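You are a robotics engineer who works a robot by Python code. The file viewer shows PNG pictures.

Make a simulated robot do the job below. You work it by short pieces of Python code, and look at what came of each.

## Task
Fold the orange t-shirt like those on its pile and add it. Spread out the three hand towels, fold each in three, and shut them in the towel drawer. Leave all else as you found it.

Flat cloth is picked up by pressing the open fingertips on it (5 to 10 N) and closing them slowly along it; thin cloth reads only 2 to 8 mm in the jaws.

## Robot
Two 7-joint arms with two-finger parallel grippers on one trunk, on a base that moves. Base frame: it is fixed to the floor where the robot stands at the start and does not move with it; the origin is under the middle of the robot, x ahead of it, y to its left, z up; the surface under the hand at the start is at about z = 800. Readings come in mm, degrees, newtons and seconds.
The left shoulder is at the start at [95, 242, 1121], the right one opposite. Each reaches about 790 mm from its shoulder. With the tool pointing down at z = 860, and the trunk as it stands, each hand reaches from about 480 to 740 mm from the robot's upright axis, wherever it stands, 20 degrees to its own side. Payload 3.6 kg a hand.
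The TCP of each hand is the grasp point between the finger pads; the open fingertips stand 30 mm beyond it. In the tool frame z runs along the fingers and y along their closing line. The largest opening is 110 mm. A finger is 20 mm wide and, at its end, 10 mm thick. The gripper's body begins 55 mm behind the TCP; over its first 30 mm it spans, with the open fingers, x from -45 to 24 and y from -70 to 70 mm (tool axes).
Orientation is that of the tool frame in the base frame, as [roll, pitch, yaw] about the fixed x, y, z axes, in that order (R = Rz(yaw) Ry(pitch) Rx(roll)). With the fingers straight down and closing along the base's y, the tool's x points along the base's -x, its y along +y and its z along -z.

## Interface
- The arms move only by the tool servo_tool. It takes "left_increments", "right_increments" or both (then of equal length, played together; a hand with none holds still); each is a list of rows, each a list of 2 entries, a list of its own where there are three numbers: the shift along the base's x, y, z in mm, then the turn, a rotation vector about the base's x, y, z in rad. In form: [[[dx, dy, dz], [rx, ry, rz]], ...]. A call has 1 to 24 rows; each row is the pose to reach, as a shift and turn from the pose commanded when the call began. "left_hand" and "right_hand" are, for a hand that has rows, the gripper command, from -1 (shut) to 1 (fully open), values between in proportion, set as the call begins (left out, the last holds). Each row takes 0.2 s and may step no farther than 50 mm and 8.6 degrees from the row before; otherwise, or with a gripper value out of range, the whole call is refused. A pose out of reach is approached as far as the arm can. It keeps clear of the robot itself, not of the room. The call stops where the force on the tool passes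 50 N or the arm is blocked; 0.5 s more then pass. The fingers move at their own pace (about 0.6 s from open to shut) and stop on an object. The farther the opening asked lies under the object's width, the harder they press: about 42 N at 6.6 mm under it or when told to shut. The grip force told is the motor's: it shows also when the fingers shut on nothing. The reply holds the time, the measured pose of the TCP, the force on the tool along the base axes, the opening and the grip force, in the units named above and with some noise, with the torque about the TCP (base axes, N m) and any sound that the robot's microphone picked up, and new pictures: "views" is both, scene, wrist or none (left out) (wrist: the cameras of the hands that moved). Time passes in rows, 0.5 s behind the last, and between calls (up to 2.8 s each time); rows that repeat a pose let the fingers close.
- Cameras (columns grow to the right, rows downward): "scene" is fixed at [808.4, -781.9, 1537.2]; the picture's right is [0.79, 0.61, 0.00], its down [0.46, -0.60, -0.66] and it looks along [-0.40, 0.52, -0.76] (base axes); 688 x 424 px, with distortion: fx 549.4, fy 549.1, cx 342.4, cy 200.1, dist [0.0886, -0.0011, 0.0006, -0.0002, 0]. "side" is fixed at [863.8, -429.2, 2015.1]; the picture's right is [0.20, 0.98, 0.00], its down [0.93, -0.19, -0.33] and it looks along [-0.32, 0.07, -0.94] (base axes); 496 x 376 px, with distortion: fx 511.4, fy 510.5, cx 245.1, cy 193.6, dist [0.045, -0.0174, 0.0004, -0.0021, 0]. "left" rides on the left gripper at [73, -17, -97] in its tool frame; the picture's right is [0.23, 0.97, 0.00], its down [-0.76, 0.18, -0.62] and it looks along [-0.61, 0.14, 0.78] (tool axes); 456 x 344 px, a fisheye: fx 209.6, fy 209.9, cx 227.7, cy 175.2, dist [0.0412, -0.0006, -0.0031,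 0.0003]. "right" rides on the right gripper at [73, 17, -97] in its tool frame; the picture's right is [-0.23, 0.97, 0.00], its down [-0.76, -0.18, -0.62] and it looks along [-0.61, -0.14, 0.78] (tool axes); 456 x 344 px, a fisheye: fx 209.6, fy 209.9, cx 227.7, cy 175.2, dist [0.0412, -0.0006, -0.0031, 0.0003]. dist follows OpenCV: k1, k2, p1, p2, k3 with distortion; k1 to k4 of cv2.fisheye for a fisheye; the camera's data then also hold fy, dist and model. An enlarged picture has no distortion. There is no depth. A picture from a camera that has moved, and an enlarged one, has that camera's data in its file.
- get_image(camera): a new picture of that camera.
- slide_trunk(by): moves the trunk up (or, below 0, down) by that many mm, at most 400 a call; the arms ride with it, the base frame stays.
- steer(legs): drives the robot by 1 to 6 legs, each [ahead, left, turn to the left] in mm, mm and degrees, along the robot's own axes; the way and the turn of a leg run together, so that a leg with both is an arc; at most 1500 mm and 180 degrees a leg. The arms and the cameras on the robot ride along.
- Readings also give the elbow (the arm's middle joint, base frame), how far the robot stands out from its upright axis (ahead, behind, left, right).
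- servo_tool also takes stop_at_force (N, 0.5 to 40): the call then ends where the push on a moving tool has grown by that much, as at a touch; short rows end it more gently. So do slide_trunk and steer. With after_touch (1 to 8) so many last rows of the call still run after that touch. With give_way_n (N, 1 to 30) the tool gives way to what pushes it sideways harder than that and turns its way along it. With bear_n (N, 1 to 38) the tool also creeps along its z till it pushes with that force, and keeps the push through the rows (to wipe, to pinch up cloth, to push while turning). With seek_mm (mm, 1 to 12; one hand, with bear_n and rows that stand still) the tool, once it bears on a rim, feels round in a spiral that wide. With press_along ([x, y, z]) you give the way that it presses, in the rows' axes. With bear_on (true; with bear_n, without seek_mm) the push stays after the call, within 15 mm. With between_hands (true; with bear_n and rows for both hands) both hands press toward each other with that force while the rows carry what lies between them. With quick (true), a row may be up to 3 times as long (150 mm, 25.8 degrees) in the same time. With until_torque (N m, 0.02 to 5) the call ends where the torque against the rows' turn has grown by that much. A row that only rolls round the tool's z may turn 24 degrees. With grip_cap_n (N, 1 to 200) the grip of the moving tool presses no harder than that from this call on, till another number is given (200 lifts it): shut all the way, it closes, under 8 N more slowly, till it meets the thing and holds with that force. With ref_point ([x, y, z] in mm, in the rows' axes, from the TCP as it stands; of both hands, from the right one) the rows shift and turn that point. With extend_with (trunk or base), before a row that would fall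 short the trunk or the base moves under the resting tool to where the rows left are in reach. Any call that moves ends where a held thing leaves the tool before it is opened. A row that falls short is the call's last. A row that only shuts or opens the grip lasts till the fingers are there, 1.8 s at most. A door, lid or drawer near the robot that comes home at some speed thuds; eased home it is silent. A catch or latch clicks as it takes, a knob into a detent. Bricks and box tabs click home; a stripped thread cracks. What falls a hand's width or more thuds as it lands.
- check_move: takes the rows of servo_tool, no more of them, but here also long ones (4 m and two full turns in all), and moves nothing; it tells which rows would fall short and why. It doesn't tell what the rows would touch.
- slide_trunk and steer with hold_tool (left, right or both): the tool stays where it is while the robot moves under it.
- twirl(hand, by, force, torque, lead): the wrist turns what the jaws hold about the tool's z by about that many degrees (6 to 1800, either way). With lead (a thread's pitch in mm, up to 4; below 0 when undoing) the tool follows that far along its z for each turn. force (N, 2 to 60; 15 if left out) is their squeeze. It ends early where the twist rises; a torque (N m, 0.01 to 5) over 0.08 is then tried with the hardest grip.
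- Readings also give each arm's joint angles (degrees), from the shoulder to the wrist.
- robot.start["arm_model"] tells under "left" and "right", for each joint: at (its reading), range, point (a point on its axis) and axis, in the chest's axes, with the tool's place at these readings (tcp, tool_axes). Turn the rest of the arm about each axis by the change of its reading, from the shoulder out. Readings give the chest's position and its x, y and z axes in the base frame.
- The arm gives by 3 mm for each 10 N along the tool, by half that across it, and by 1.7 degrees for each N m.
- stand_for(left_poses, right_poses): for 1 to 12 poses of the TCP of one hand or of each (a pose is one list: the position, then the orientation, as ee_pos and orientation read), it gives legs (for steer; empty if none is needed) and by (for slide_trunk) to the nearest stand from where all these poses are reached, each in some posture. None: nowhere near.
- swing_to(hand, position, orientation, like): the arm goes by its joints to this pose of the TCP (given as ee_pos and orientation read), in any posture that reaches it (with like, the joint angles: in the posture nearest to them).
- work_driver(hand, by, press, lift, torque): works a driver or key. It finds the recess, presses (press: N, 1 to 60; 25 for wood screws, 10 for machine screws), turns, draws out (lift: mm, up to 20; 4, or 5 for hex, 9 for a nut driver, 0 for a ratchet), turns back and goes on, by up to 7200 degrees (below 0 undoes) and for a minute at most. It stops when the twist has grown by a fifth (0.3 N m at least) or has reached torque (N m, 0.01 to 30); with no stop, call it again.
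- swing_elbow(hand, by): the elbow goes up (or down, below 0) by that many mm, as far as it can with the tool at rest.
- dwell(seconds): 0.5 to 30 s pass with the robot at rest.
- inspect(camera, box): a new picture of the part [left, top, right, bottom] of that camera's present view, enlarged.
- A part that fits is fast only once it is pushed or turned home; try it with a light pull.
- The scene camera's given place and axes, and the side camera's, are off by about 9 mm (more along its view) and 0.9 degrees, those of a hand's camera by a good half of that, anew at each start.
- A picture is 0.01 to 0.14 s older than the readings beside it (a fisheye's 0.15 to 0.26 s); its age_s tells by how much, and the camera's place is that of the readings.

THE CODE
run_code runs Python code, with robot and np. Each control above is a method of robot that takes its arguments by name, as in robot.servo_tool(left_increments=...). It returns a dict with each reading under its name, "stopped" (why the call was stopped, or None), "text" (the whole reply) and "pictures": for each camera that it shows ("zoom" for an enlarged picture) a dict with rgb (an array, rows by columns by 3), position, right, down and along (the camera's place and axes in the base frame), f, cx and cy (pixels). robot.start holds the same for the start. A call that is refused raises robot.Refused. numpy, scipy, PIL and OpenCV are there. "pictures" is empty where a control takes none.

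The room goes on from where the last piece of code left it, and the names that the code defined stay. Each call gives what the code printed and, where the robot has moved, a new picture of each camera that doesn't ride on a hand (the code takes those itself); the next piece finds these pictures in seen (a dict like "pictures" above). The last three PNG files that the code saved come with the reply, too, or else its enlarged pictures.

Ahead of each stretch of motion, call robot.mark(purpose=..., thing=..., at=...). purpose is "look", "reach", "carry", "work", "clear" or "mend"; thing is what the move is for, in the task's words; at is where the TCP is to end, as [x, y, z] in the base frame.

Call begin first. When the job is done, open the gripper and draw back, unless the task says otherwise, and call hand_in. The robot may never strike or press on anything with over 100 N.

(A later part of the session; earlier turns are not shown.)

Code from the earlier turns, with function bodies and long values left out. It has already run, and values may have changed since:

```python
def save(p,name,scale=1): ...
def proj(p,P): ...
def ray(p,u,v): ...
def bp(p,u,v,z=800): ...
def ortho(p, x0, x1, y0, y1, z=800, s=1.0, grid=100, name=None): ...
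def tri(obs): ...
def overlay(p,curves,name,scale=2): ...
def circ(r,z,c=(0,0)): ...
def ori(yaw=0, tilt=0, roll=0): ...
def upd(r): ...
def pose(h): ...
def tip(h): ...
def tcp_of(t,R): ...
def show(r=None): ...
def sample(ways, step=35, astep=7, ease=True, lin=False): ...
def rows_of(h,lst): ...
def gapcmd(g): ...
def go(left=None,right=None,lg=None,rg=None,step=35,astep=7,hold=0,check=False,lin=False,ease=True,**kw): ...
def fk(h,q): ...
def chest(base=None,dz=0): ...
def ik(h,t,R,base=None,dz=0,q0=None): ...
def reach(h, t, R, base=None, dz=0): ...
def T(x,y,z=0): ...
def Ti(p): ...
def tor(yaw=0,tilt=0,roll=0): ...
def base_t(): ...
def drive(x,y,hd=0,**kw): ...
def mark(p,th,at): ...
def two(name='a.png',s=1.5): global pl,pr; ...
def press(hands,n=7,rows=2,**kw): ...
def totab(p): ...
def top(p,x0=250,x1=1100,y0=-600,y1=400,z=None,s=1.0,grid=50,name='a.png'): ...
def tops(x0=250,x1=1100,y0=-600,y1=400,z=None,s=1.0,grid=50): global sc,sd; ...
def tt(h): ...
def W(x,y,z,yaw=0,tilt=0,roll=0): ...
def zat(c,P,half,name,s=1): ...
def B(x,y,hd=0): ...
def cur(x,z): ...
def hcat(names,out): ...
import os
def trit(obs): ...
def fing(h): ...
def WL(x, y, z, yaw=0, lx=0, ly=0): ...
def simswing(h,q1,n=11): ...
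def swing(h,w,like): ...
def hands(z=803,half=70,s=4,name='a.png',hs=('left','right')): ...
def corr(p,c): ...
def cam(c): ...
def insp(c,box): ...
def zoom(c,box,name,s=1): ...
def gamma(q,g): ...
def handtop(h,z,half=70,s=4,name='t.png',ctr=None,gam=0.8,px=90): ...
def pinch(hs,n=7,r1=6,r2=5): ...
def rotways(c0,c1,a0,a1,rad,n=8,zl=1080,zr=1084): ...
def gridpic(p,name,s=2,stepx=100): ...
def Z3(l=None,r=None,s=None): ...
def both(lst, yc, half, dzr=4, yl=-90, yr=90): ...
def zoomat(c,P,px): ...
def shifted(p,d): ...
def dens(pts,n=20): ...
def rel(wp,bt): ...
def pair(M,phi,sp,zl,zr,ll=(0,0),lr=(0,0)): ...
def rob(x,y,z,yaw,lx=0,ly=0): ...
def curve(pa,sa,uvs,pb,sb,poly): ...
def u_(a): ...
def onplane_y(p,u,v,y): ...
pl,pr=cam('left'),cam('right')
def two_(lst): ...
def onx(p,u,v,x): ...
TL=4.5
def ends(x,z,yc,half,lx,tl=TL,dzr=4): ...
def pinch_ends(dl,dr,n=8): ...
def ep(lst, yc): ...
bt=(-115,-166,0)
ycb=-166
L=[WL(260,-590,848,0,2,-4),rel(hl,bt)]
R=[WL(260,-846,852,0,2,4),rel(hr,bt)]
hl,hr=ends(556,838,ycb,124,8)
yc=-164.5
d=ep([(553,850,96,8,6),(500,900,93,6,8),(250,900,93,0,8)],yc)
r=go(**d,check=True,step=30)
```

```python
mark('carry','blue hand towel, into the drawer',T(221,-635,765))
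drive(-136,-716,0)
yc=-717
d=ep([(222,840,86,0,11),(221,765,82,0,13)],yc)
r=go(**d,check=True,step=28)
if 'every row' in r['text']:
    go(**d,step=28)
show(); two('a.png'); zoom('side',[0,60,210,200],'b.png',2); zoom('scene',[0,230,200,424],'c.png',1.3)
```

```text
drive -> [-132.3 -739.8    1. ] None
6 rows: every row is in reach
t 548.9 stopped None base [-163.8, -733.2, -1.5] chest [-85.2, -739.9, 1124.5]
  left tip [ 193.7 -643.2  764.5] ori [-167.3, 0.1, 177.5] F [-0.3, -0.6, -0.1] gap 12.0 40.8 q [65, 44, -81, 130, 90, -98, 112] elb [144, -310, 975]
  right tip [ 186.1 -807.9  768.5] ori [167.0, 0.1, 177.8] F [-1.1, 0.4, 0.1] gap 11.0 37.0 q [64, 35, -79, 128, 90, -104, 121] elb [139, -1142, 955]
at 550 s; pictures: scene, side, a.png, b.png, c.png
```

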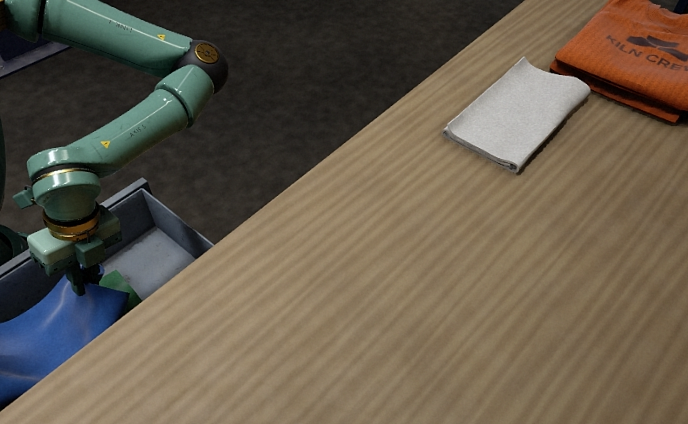

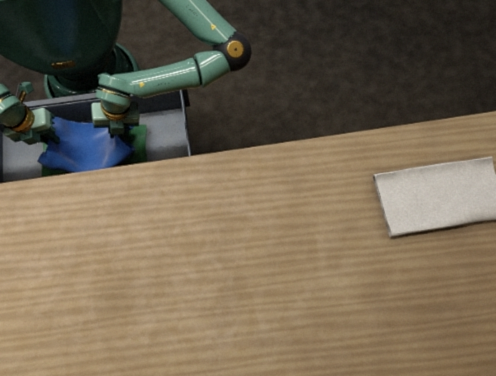

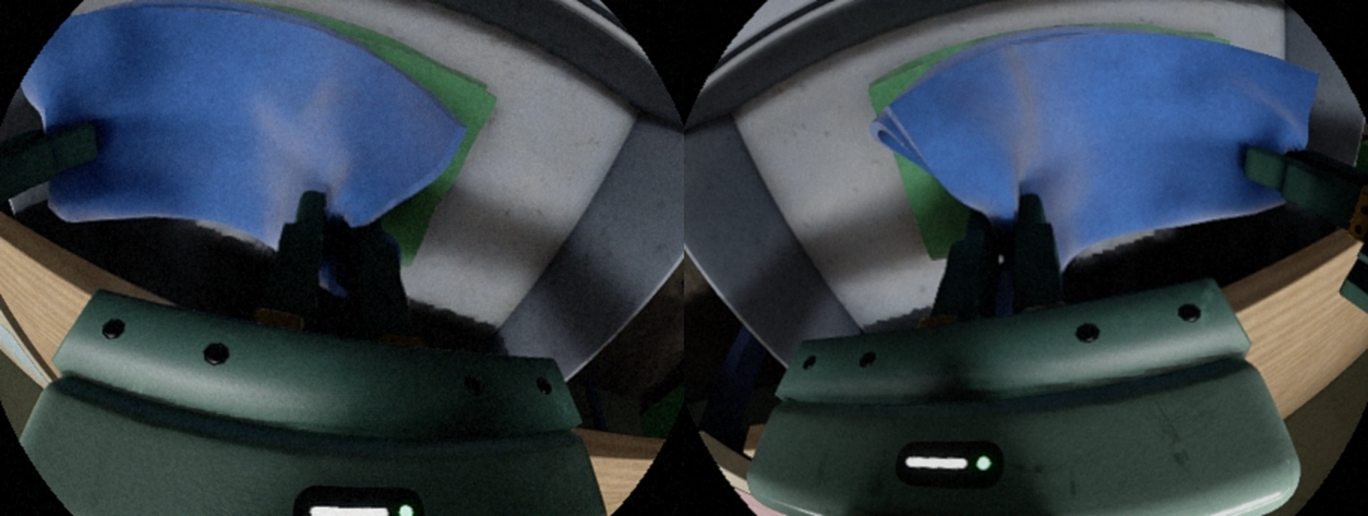

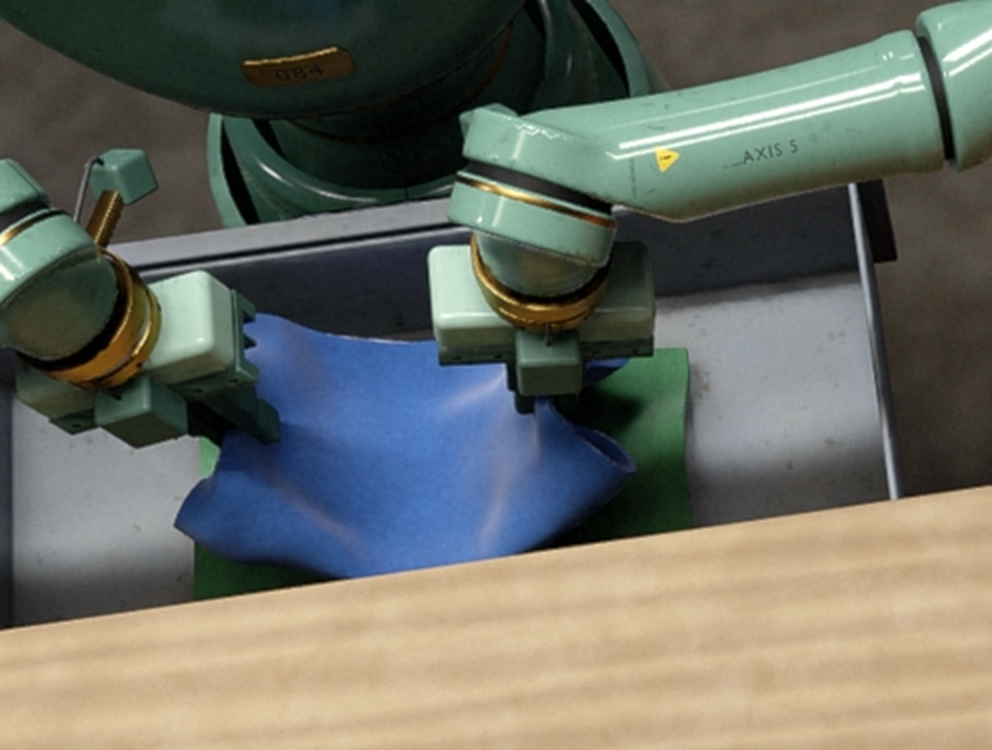

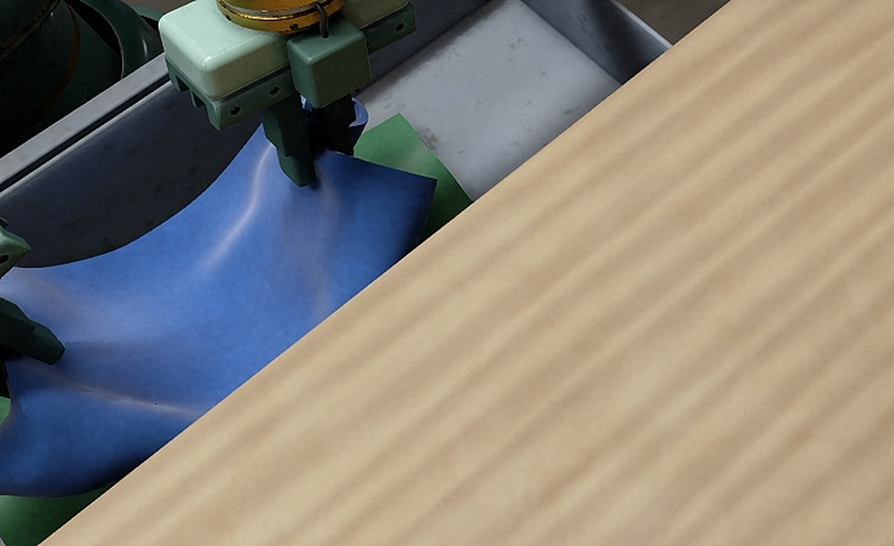

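```python
show()
```

```text
t 548.9 stopped None base [-163.8, -733.2, -1.5] chest [-85.2, -739.9, 1124.5]
  left tip [ 193.7 -643.2  764.5] ori [-167.3, 0.1, 177.5] F [-0.3, -0.6, -0.1] gap 12.0 40.8 q [65, 44, -81, 130, 90, -98, 112] elb [144, -310, 975]
  right tip [ 186.1 -807.9  768.5] ori [167.0, 0.1, 177.8] F [-1.1, 0.4, 0.1] gap 11.0 37.0 q [64, 35, -79, 128, 90, -104, 121] elb [139, -1142, 955]
at 550 s; pictures: none, as the robot has not moved
```

```python
yc=-717
mark('carry','blue hand towel',T(221,yc,686))
r=go(**ep([(221,725,90,0,8),(221,688,100,0,4)],yc),step=16,stop_at_force=5)
show()
two('a.png'); zoom('side',[0,60,210,200],'b.png',2)
```

```text
t 553.5 stopped None base [-163.8, -733.2, -1.5] chest [-85.2, -739.8, 1124.4]
  left tip [ 194.2 -625.8  688.9] ori [-175.7, 0.0, 177.6] F [-0.4, -0.1, 1.3] gap 12.2 40.6 q [59, 40, -86, 121, 80, -99, 111] elb [137, -328, 946]
  right tip [ 186.4 -825.1  693.1] ori [176.1, 0.0, 177.5] F [-0.7, -0.5, 1.7] gap 11.0 36.7 q [59, 31, -86, 118, 82, -105, 119] elb [131, -1124, 929]
at 553 s; pictures: scene, side, a.png, b.png
```

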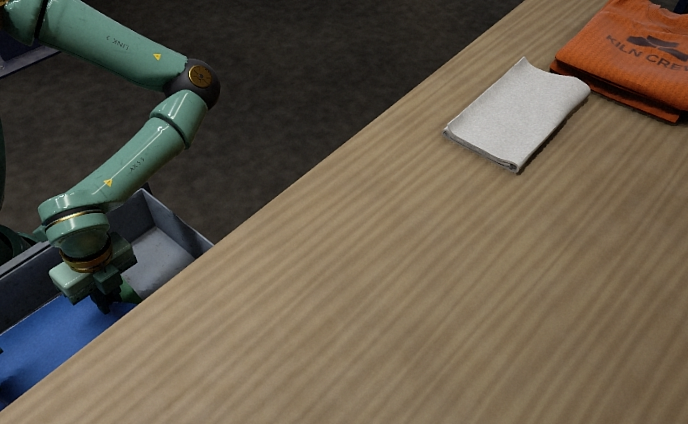

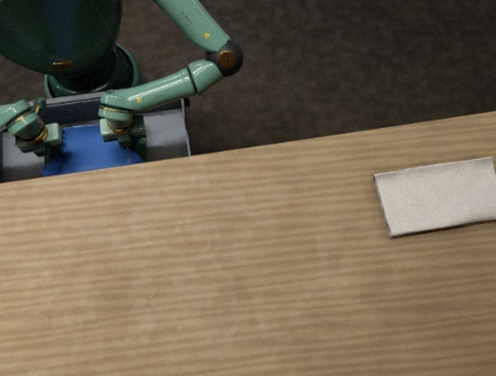

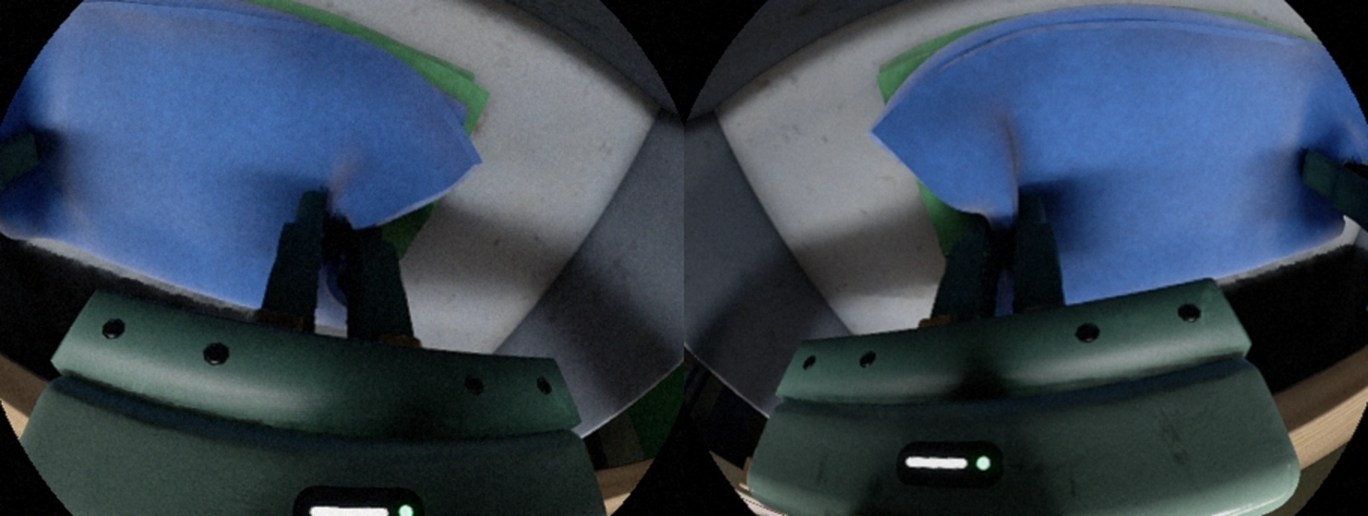

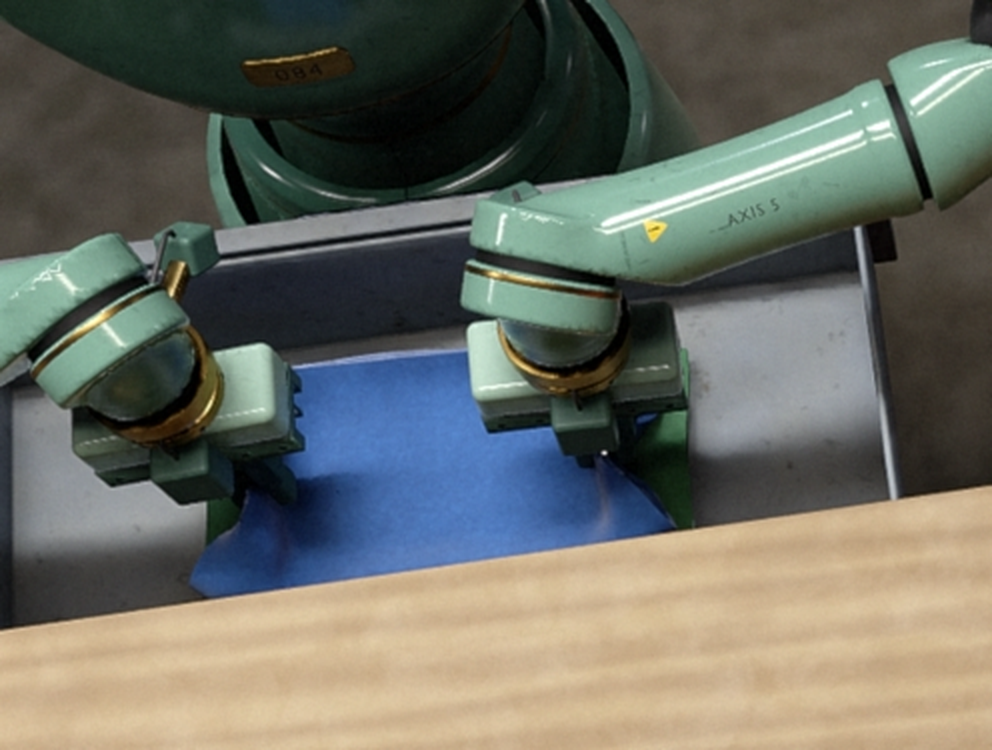

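```python
mark('clear','blue hand towel',T(221,yc,800))
r=go(**ep([(221,688,112,0,4),(221,691,126,0,4)],yc),lg=62,rg=62,step=9,hold=1,lin=True)
show()
r=go(**ep([(221,730,134,0,3),(221,800,130,0,3)],yc),step=30)
show()
two('a.png'); zoom('side',[0,60,210,200],'b.png',2)
```

```text
t 554.8 stopped None base [-163.8, -733.2, -1.5] chest [-85.2, -739.9, 1124.4]
  left tip [ 195.7 -599.9  690.8] ori [-175.7, -0.1, 177.7] F [-0.8, -0.3, 0.4] gap 62.1 0.1 q [59, 44, -85, 122, 80, -96, 107] elb [125, -306, 956]
  right tip [ 184.4 -852.2  694.4] ori [176.0, 0.0, 177.5] F [-0.7, 0.3, 0.7] gap 62.3 0.1 q [58, 36, -85, 121, 82, -103, 116] elb [119, -1149, 937]
t 556.3 stopped None base [-163.8, -733.2, -1.5] chest [-85.1, -739.7, 1124.2]
  left tip [ 195.6 -596.1  799.8] ori [-177.0, 0.1, 177.3] F [-0.5, -0.8, 0.2] gap 62.1 0.0 q [74, 47, -83, 134, 103, -110, 121] elb [156, -298, 1014]
  right tip [ 184.8 -854.9  804. ] ori [176.9, 0.0, 177.6] F [-0.5, 0.2, 0.4] gap 62.3 0.1 q [75, 37, -84, 132, 105, -114, 131] elb [161, -1155, 1004]
at 556 s; pictures: scene, side, a.png, b.png
```

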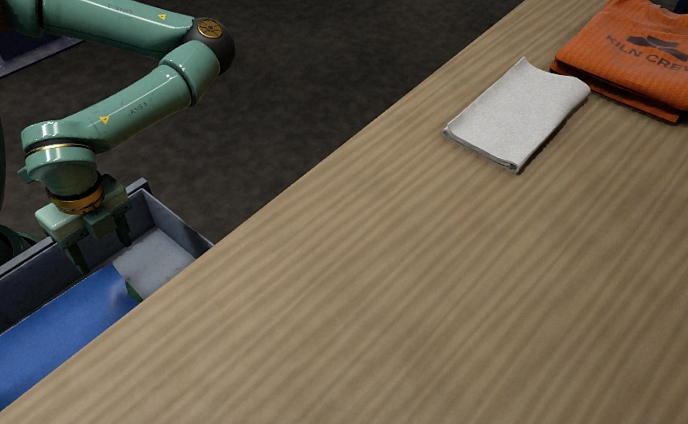

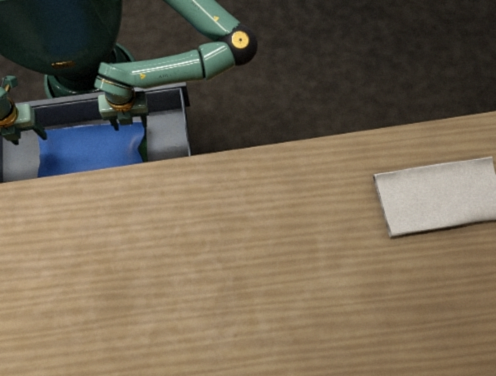

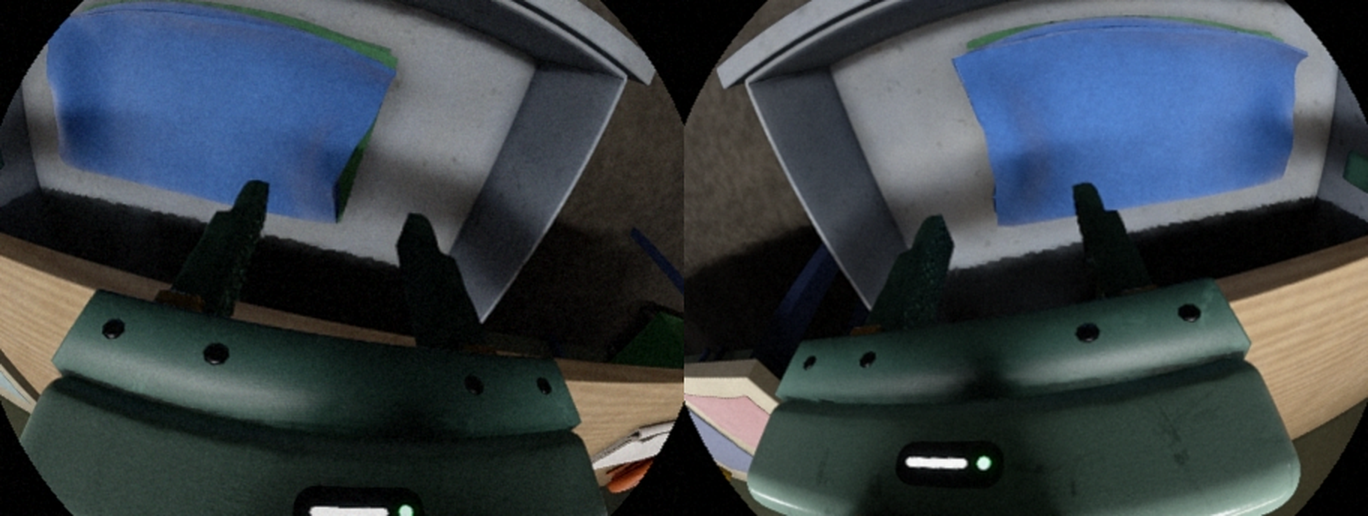

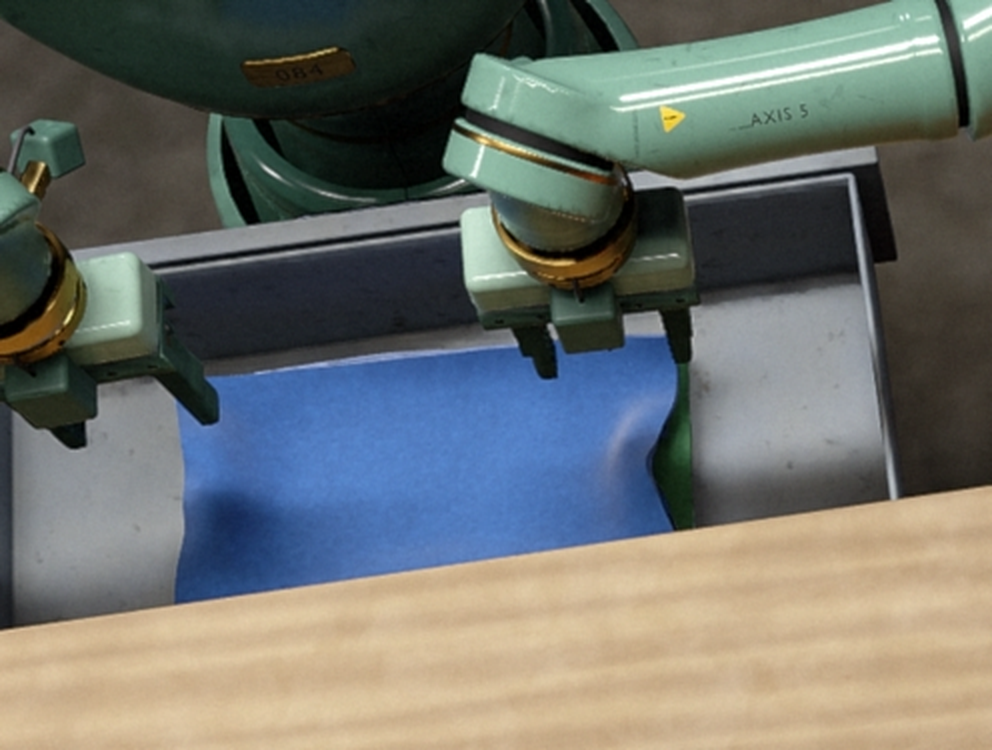

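```python
zoom('scene',[60,220,200,340],'a.png',2)
zoom('scene',[430,30,620,190],'b.png',2)
tops(420,720,-40,380,806,2)
```

```text
at 556 s; pictures: a.png, b.png, c.png
```

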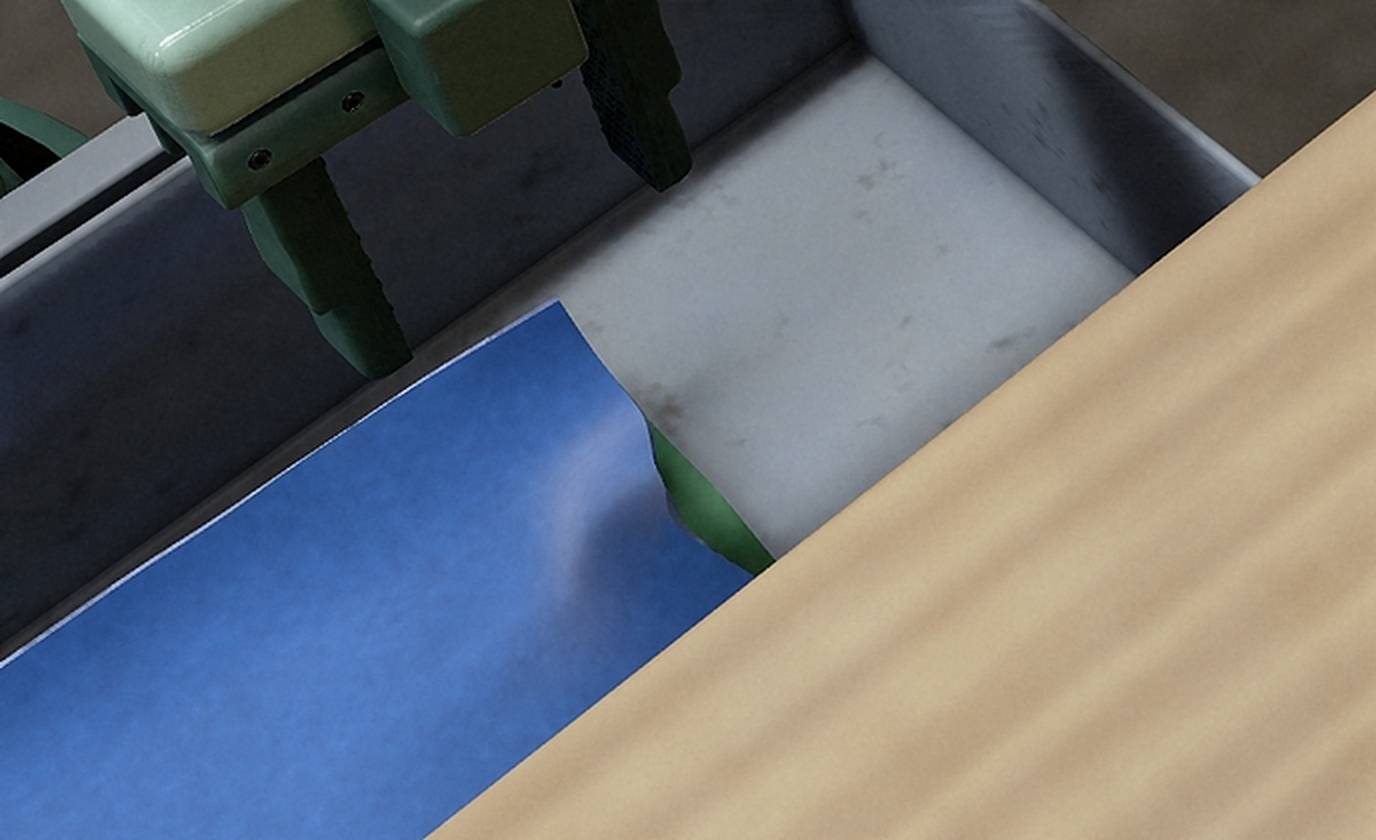

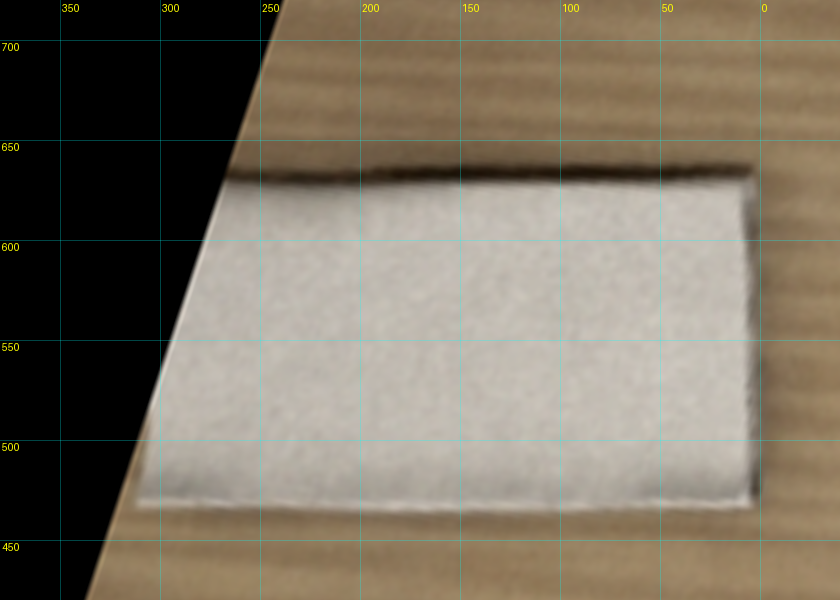

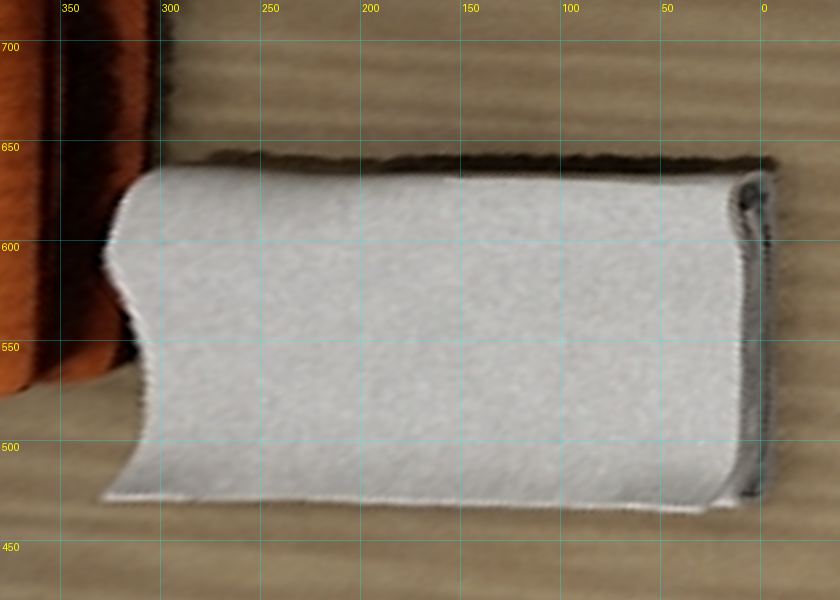

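```python
zoom('left',[160,10,310,170],'a.png',1.5)
zoom('right',[340,10,450,140],'b.png',1.5)
zoom('side',[110,110,170,175],'c.png',1.5)
```

```text
at 556 s; pictures: a.png, b.png, c.png
```

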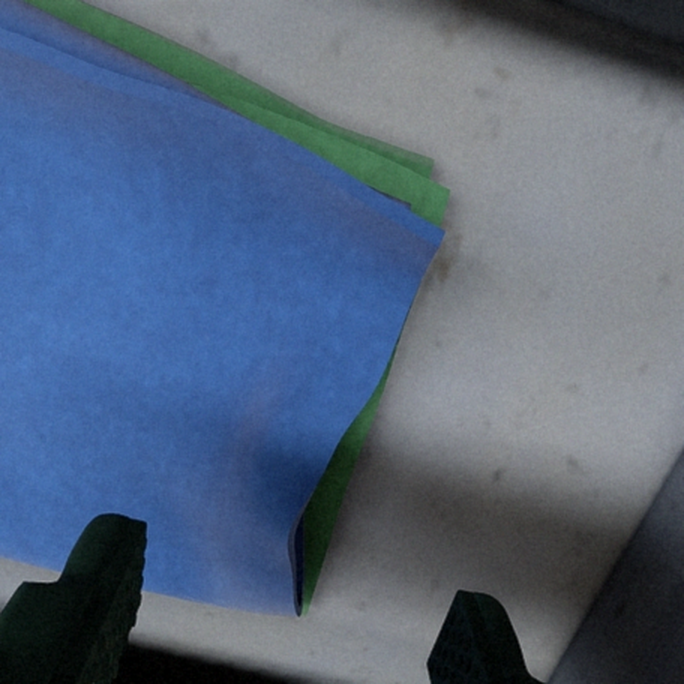

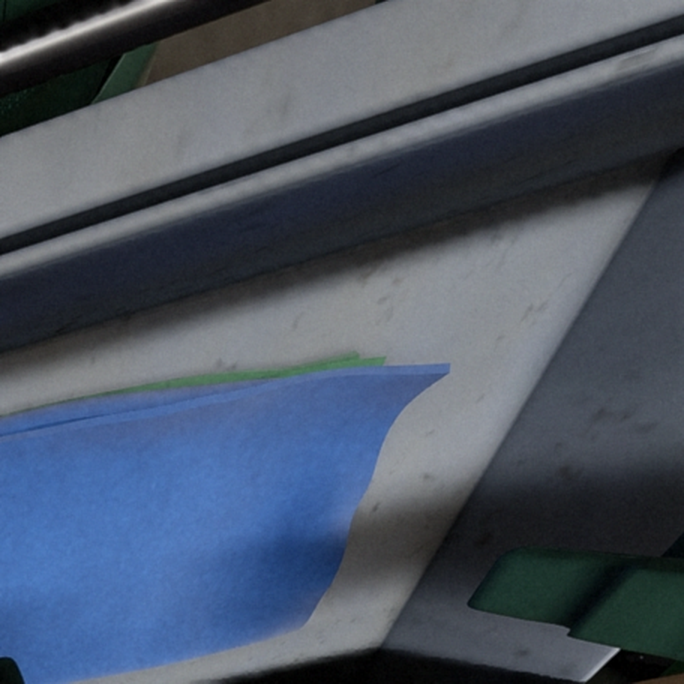

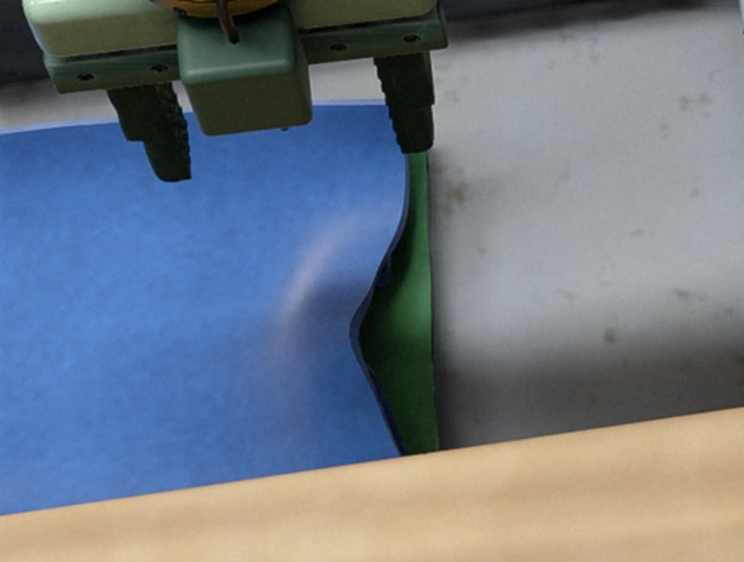

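```python
zs=insp('side',[110,110,170,175]); zc=insp('scene',[60,220,200,340]); zl=insp('left',[160,10,310,170])
print(zs['rgb'].shape,zc['rgb'].shape,zl['rgb'].shape)
for z in (690,):
    top(gamma(zs,0.8),120,320,-680,-520,z=z,s=3,grid=20,name='t1.png')
    top(gamma(zc,0.8),120,320,-680,-520,z=z,s=3,grid=20,name='t2.png')
    top(gamma(zl,0.8),120,320,-680,-520,z=z,s=3,grid=20,name='t3.png')
    hcat(['t1.png','t2.png','t3.png'],'a.png')
for n in ('t1.png','t2.png','t3.png'): os.remove(n)
print(trit([(zs,352/1.5,330/1.5),(zc,668/2,505/2),(zl,292/1.5,545/1.5)]))
print(trit([(zs,408/1.5,100/1.5),(zc,558/2,299/2),(zl,444/1.5,232/1.5)]))
```

```text
(375, 496, 3) (420, 688, 3) (456, 456, 3)
(array([ 249.6, -592.1,  720. ]), [8.8, 8.7, 3.8])
(array([ 160.6, -569.7,  700.8]), [8.4, 7.4, 3.3])
at 556 s; pictures: a.png
```

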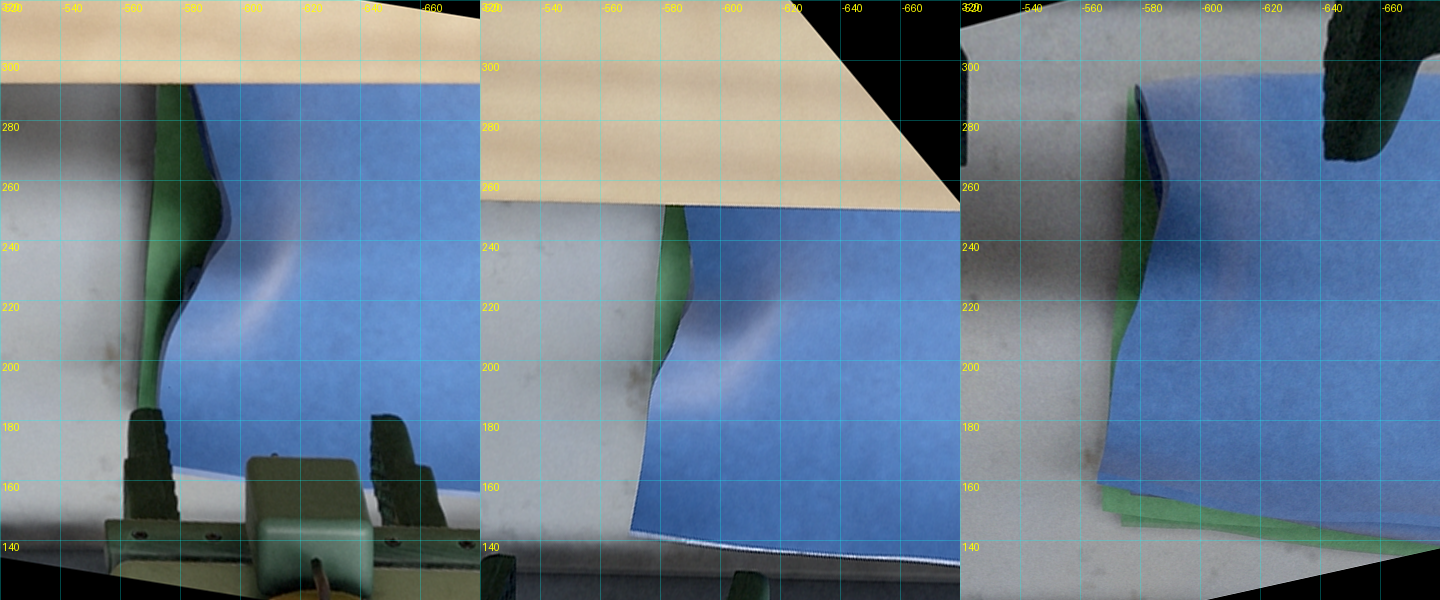

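```python
mark('reach','white hand towel',T(550,279,838))
r=drive(-130,-510,0); show()
two('a.png')
pl=cam('left'); uv=proj(pl,T(235,-590,700)); print(uv)
u,v=uv
zl=insp('left',[max(0,u-55),max(0,v-55),u+55,v+55]); save(gamma(zl,0.7),'b.png',2)
```

```text
drive -> [-1.278e+02 -5.116e+02  1.000e-01] None
t 558.2 stopped None base [-149.6, -505.7, -2.4] chest [-72.3, -509.6, 1124.1]
  left tip [ 210.5 -370.1  800. ] ori [-177.1, 0.0, 176.4] F [-0.9, -0.4, 0.1] gap 62.1 0.0 q [74, 47, -83, 134, 103, -110, 121] elb [176, -71, 1013]
  right tip [ 195.3 -628.6  804. ] ori [176.9, -0.1, 176.7] F [-0.6, -0.5, 0.3] gap 62.3 0.1 q [75, 37, -84, 132, 105, -114, 131] elb [167, -927, 1004]
[58.07642964 83.20735448]
at 558 s; pictures: scene, side, a.png, b.png
```

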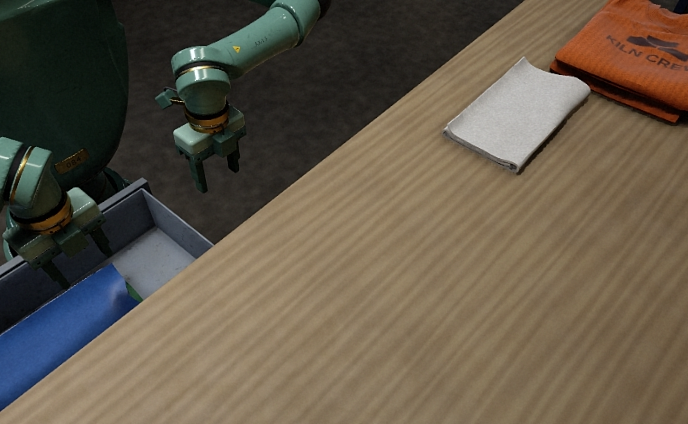

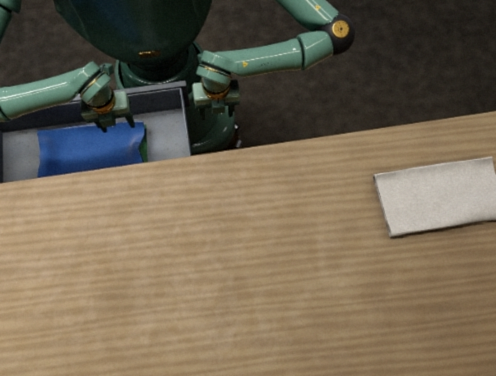

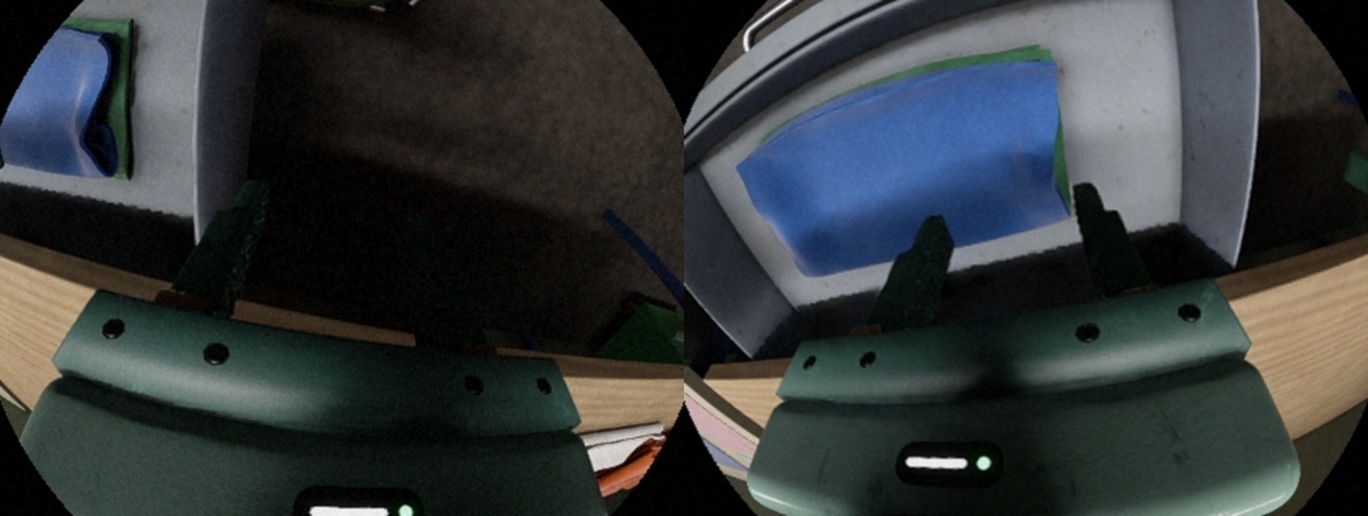

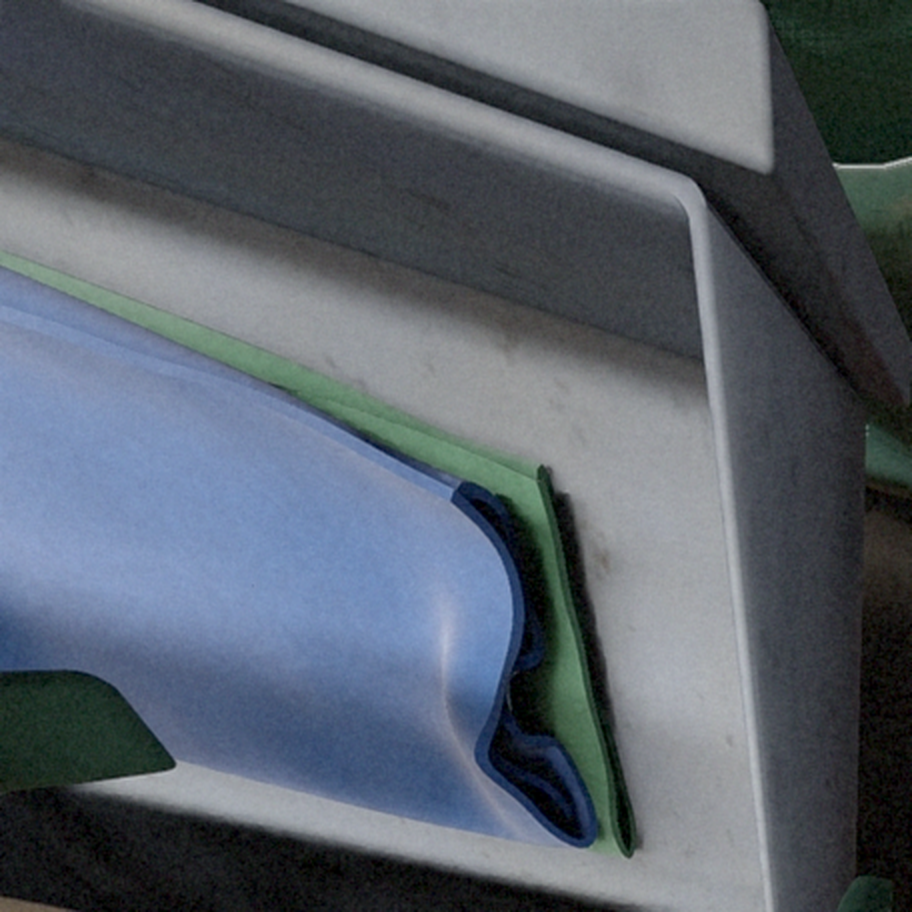

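```python
mark('reach','blue hand towel',T(240,-645,700))
r=go(right=[WL(236,-652,740,0,0,-6),WL(240,-648,701,0,0,-10)],rg=4,step=28)
show()
mark('work','blue hand towel',T(240,-570,695))
r=go(right=[WL(240,-610,697,0,0,-10),WL(240,-572,694,0,0,-10)],step=10,lin=True,stop_at_force=4)
show()
zl=insp('left',[max(0,u-55),max(0,v-55),u+55,v+55]); save(gamma(zl,0.7),'b.png',2)
zoom('side',[90,90,190,185],'a.png',1.5)
```

```text
t 559.7 stopped None base [-149.7, -506.1, -2.4] chest [-72.5, -509.1, 1124.1]
  left tip [ 210.4 -369.7  800.1] ori [-177.1, 0.1, 176.4] F [-0.7, -0.5, 0.3] gap 62.1 0.1 q [74, 46, -83, 134, 103, -110, 121] elb [176, -71, 1014]
  right tip [ 212.3 -657.4  700.9] ori [-170.1, 0.0, 177.4] F [-1.1, -0.7, 0.6] gap 4.6 0.1 q [68, 32, -93, 116, 93, -116, 126] elb [161, -901, 961]
t 563.3 stopped None base [-149.7, -506.1, -2.4] chest [-72.3, -508.9, 1123.8]
  left tip [ 210.4 -369.7  800. ] ori [-177.1, 0.1, 176.4] F [-0.5, -0.5, 0.6] gap 62.1 0.1 q [74, 46, -83, 134, 103, -110, 121] elb [176, -71, 1013]
  right tip [ 214.9 -581.9  694.2] ori [-169.7, -0.1, 177.8] F [-1.2, -0.6, 0.5] gap 3.9 0.0 q [68, 17, -94, 106, 95, -119, 131] elb [186, -828, 947]
at 563 s; pictures: scene, side, b.png, a.png
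```

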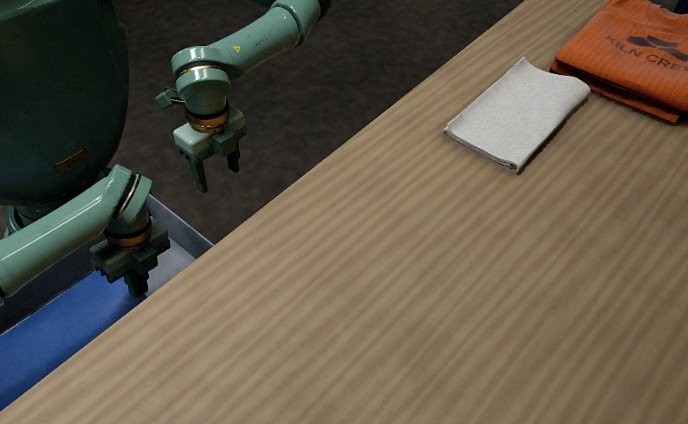

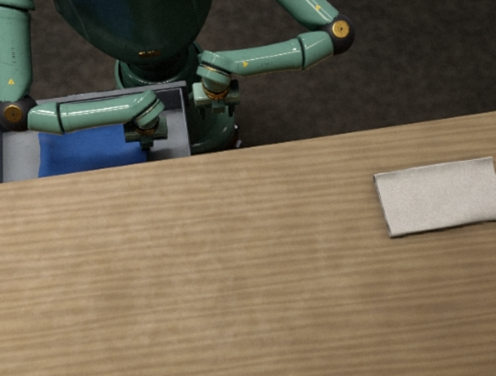

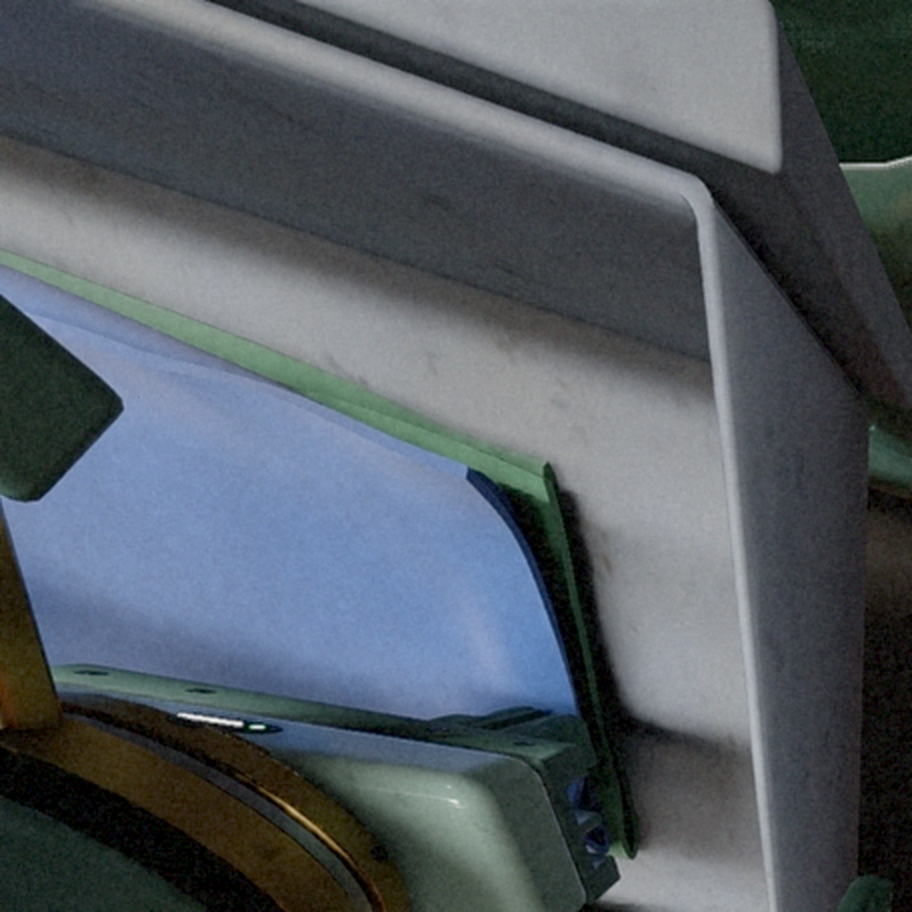

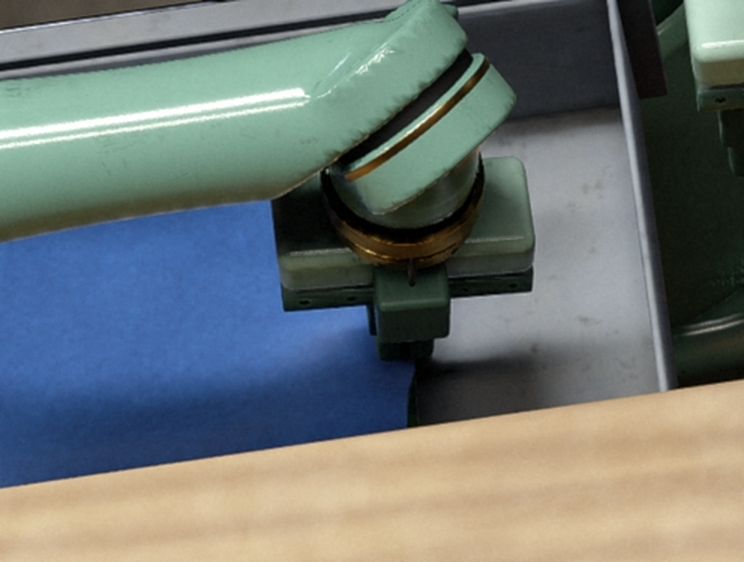

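```python
yc=137.5; bt=(-115,yc,0)
Lw,Rw=ends(550,852,yc,106.5,8)
Lr,Rr=rel(Lw,bt),rel(Rw,bt)
print(Ti(Lr[0]),Ti(Rr[0]),tt('left'),tt('right'))
mark('reach','white hand towel',Rw[0])
L=[WL(230,-366,812,0,0,-3),WL(240,-374,832,0,1,-4),WL(285,-385,850,0,3,-4),Lr]
R=[WL(240,-574,740,0,0,-6),WL(246,-592,815,0,1,0),WL(290,-608,854,0,3,3),Rr]
r=go(left=L,right=R,check=True)
if 'every row' in r['text']:
    r=go(left=L,right=R,lg=60,rg=60,step=40); show()
zoom('side',[0,90,190,190],'a.png',2)
zoom('scene',[60,220,200,340],'b.png',1.5)
```

```text
[ 536.97817623 -404.95640207  852.        ] [ 537.16405378 -617.95632097  856.        ] [ 225.96913808 -360.38788094  800.03846492] [ 239.6191315  -572.13799521  694.18349382]
14 rows: every row is in reach
t 566.4 stopped None base [-149.7, -506.1, -2.4] chest [-72.4, -509.0, 1124.4]
  left tip [ 519.3 -427.8  851.7] ori [-175.3, 7.9, 177.8] F [-1.0, -0.5, 0.2] gap 59.1 0.1 q [87, 14, -69, 58, 100, -106, 74] elb [260, -234, 1049]
  right tip [ 511.6 -640.2  855.4] ori [175.2, 8.0, 177.4] F [-0.7, -0.9, 0.4] gap 60.3 0.0 q [85, 13, -64, 58, 97, -109, 74] elb [234, -807, 1042]
at 566 s; pictures: scene, side, a.png, b.png
```

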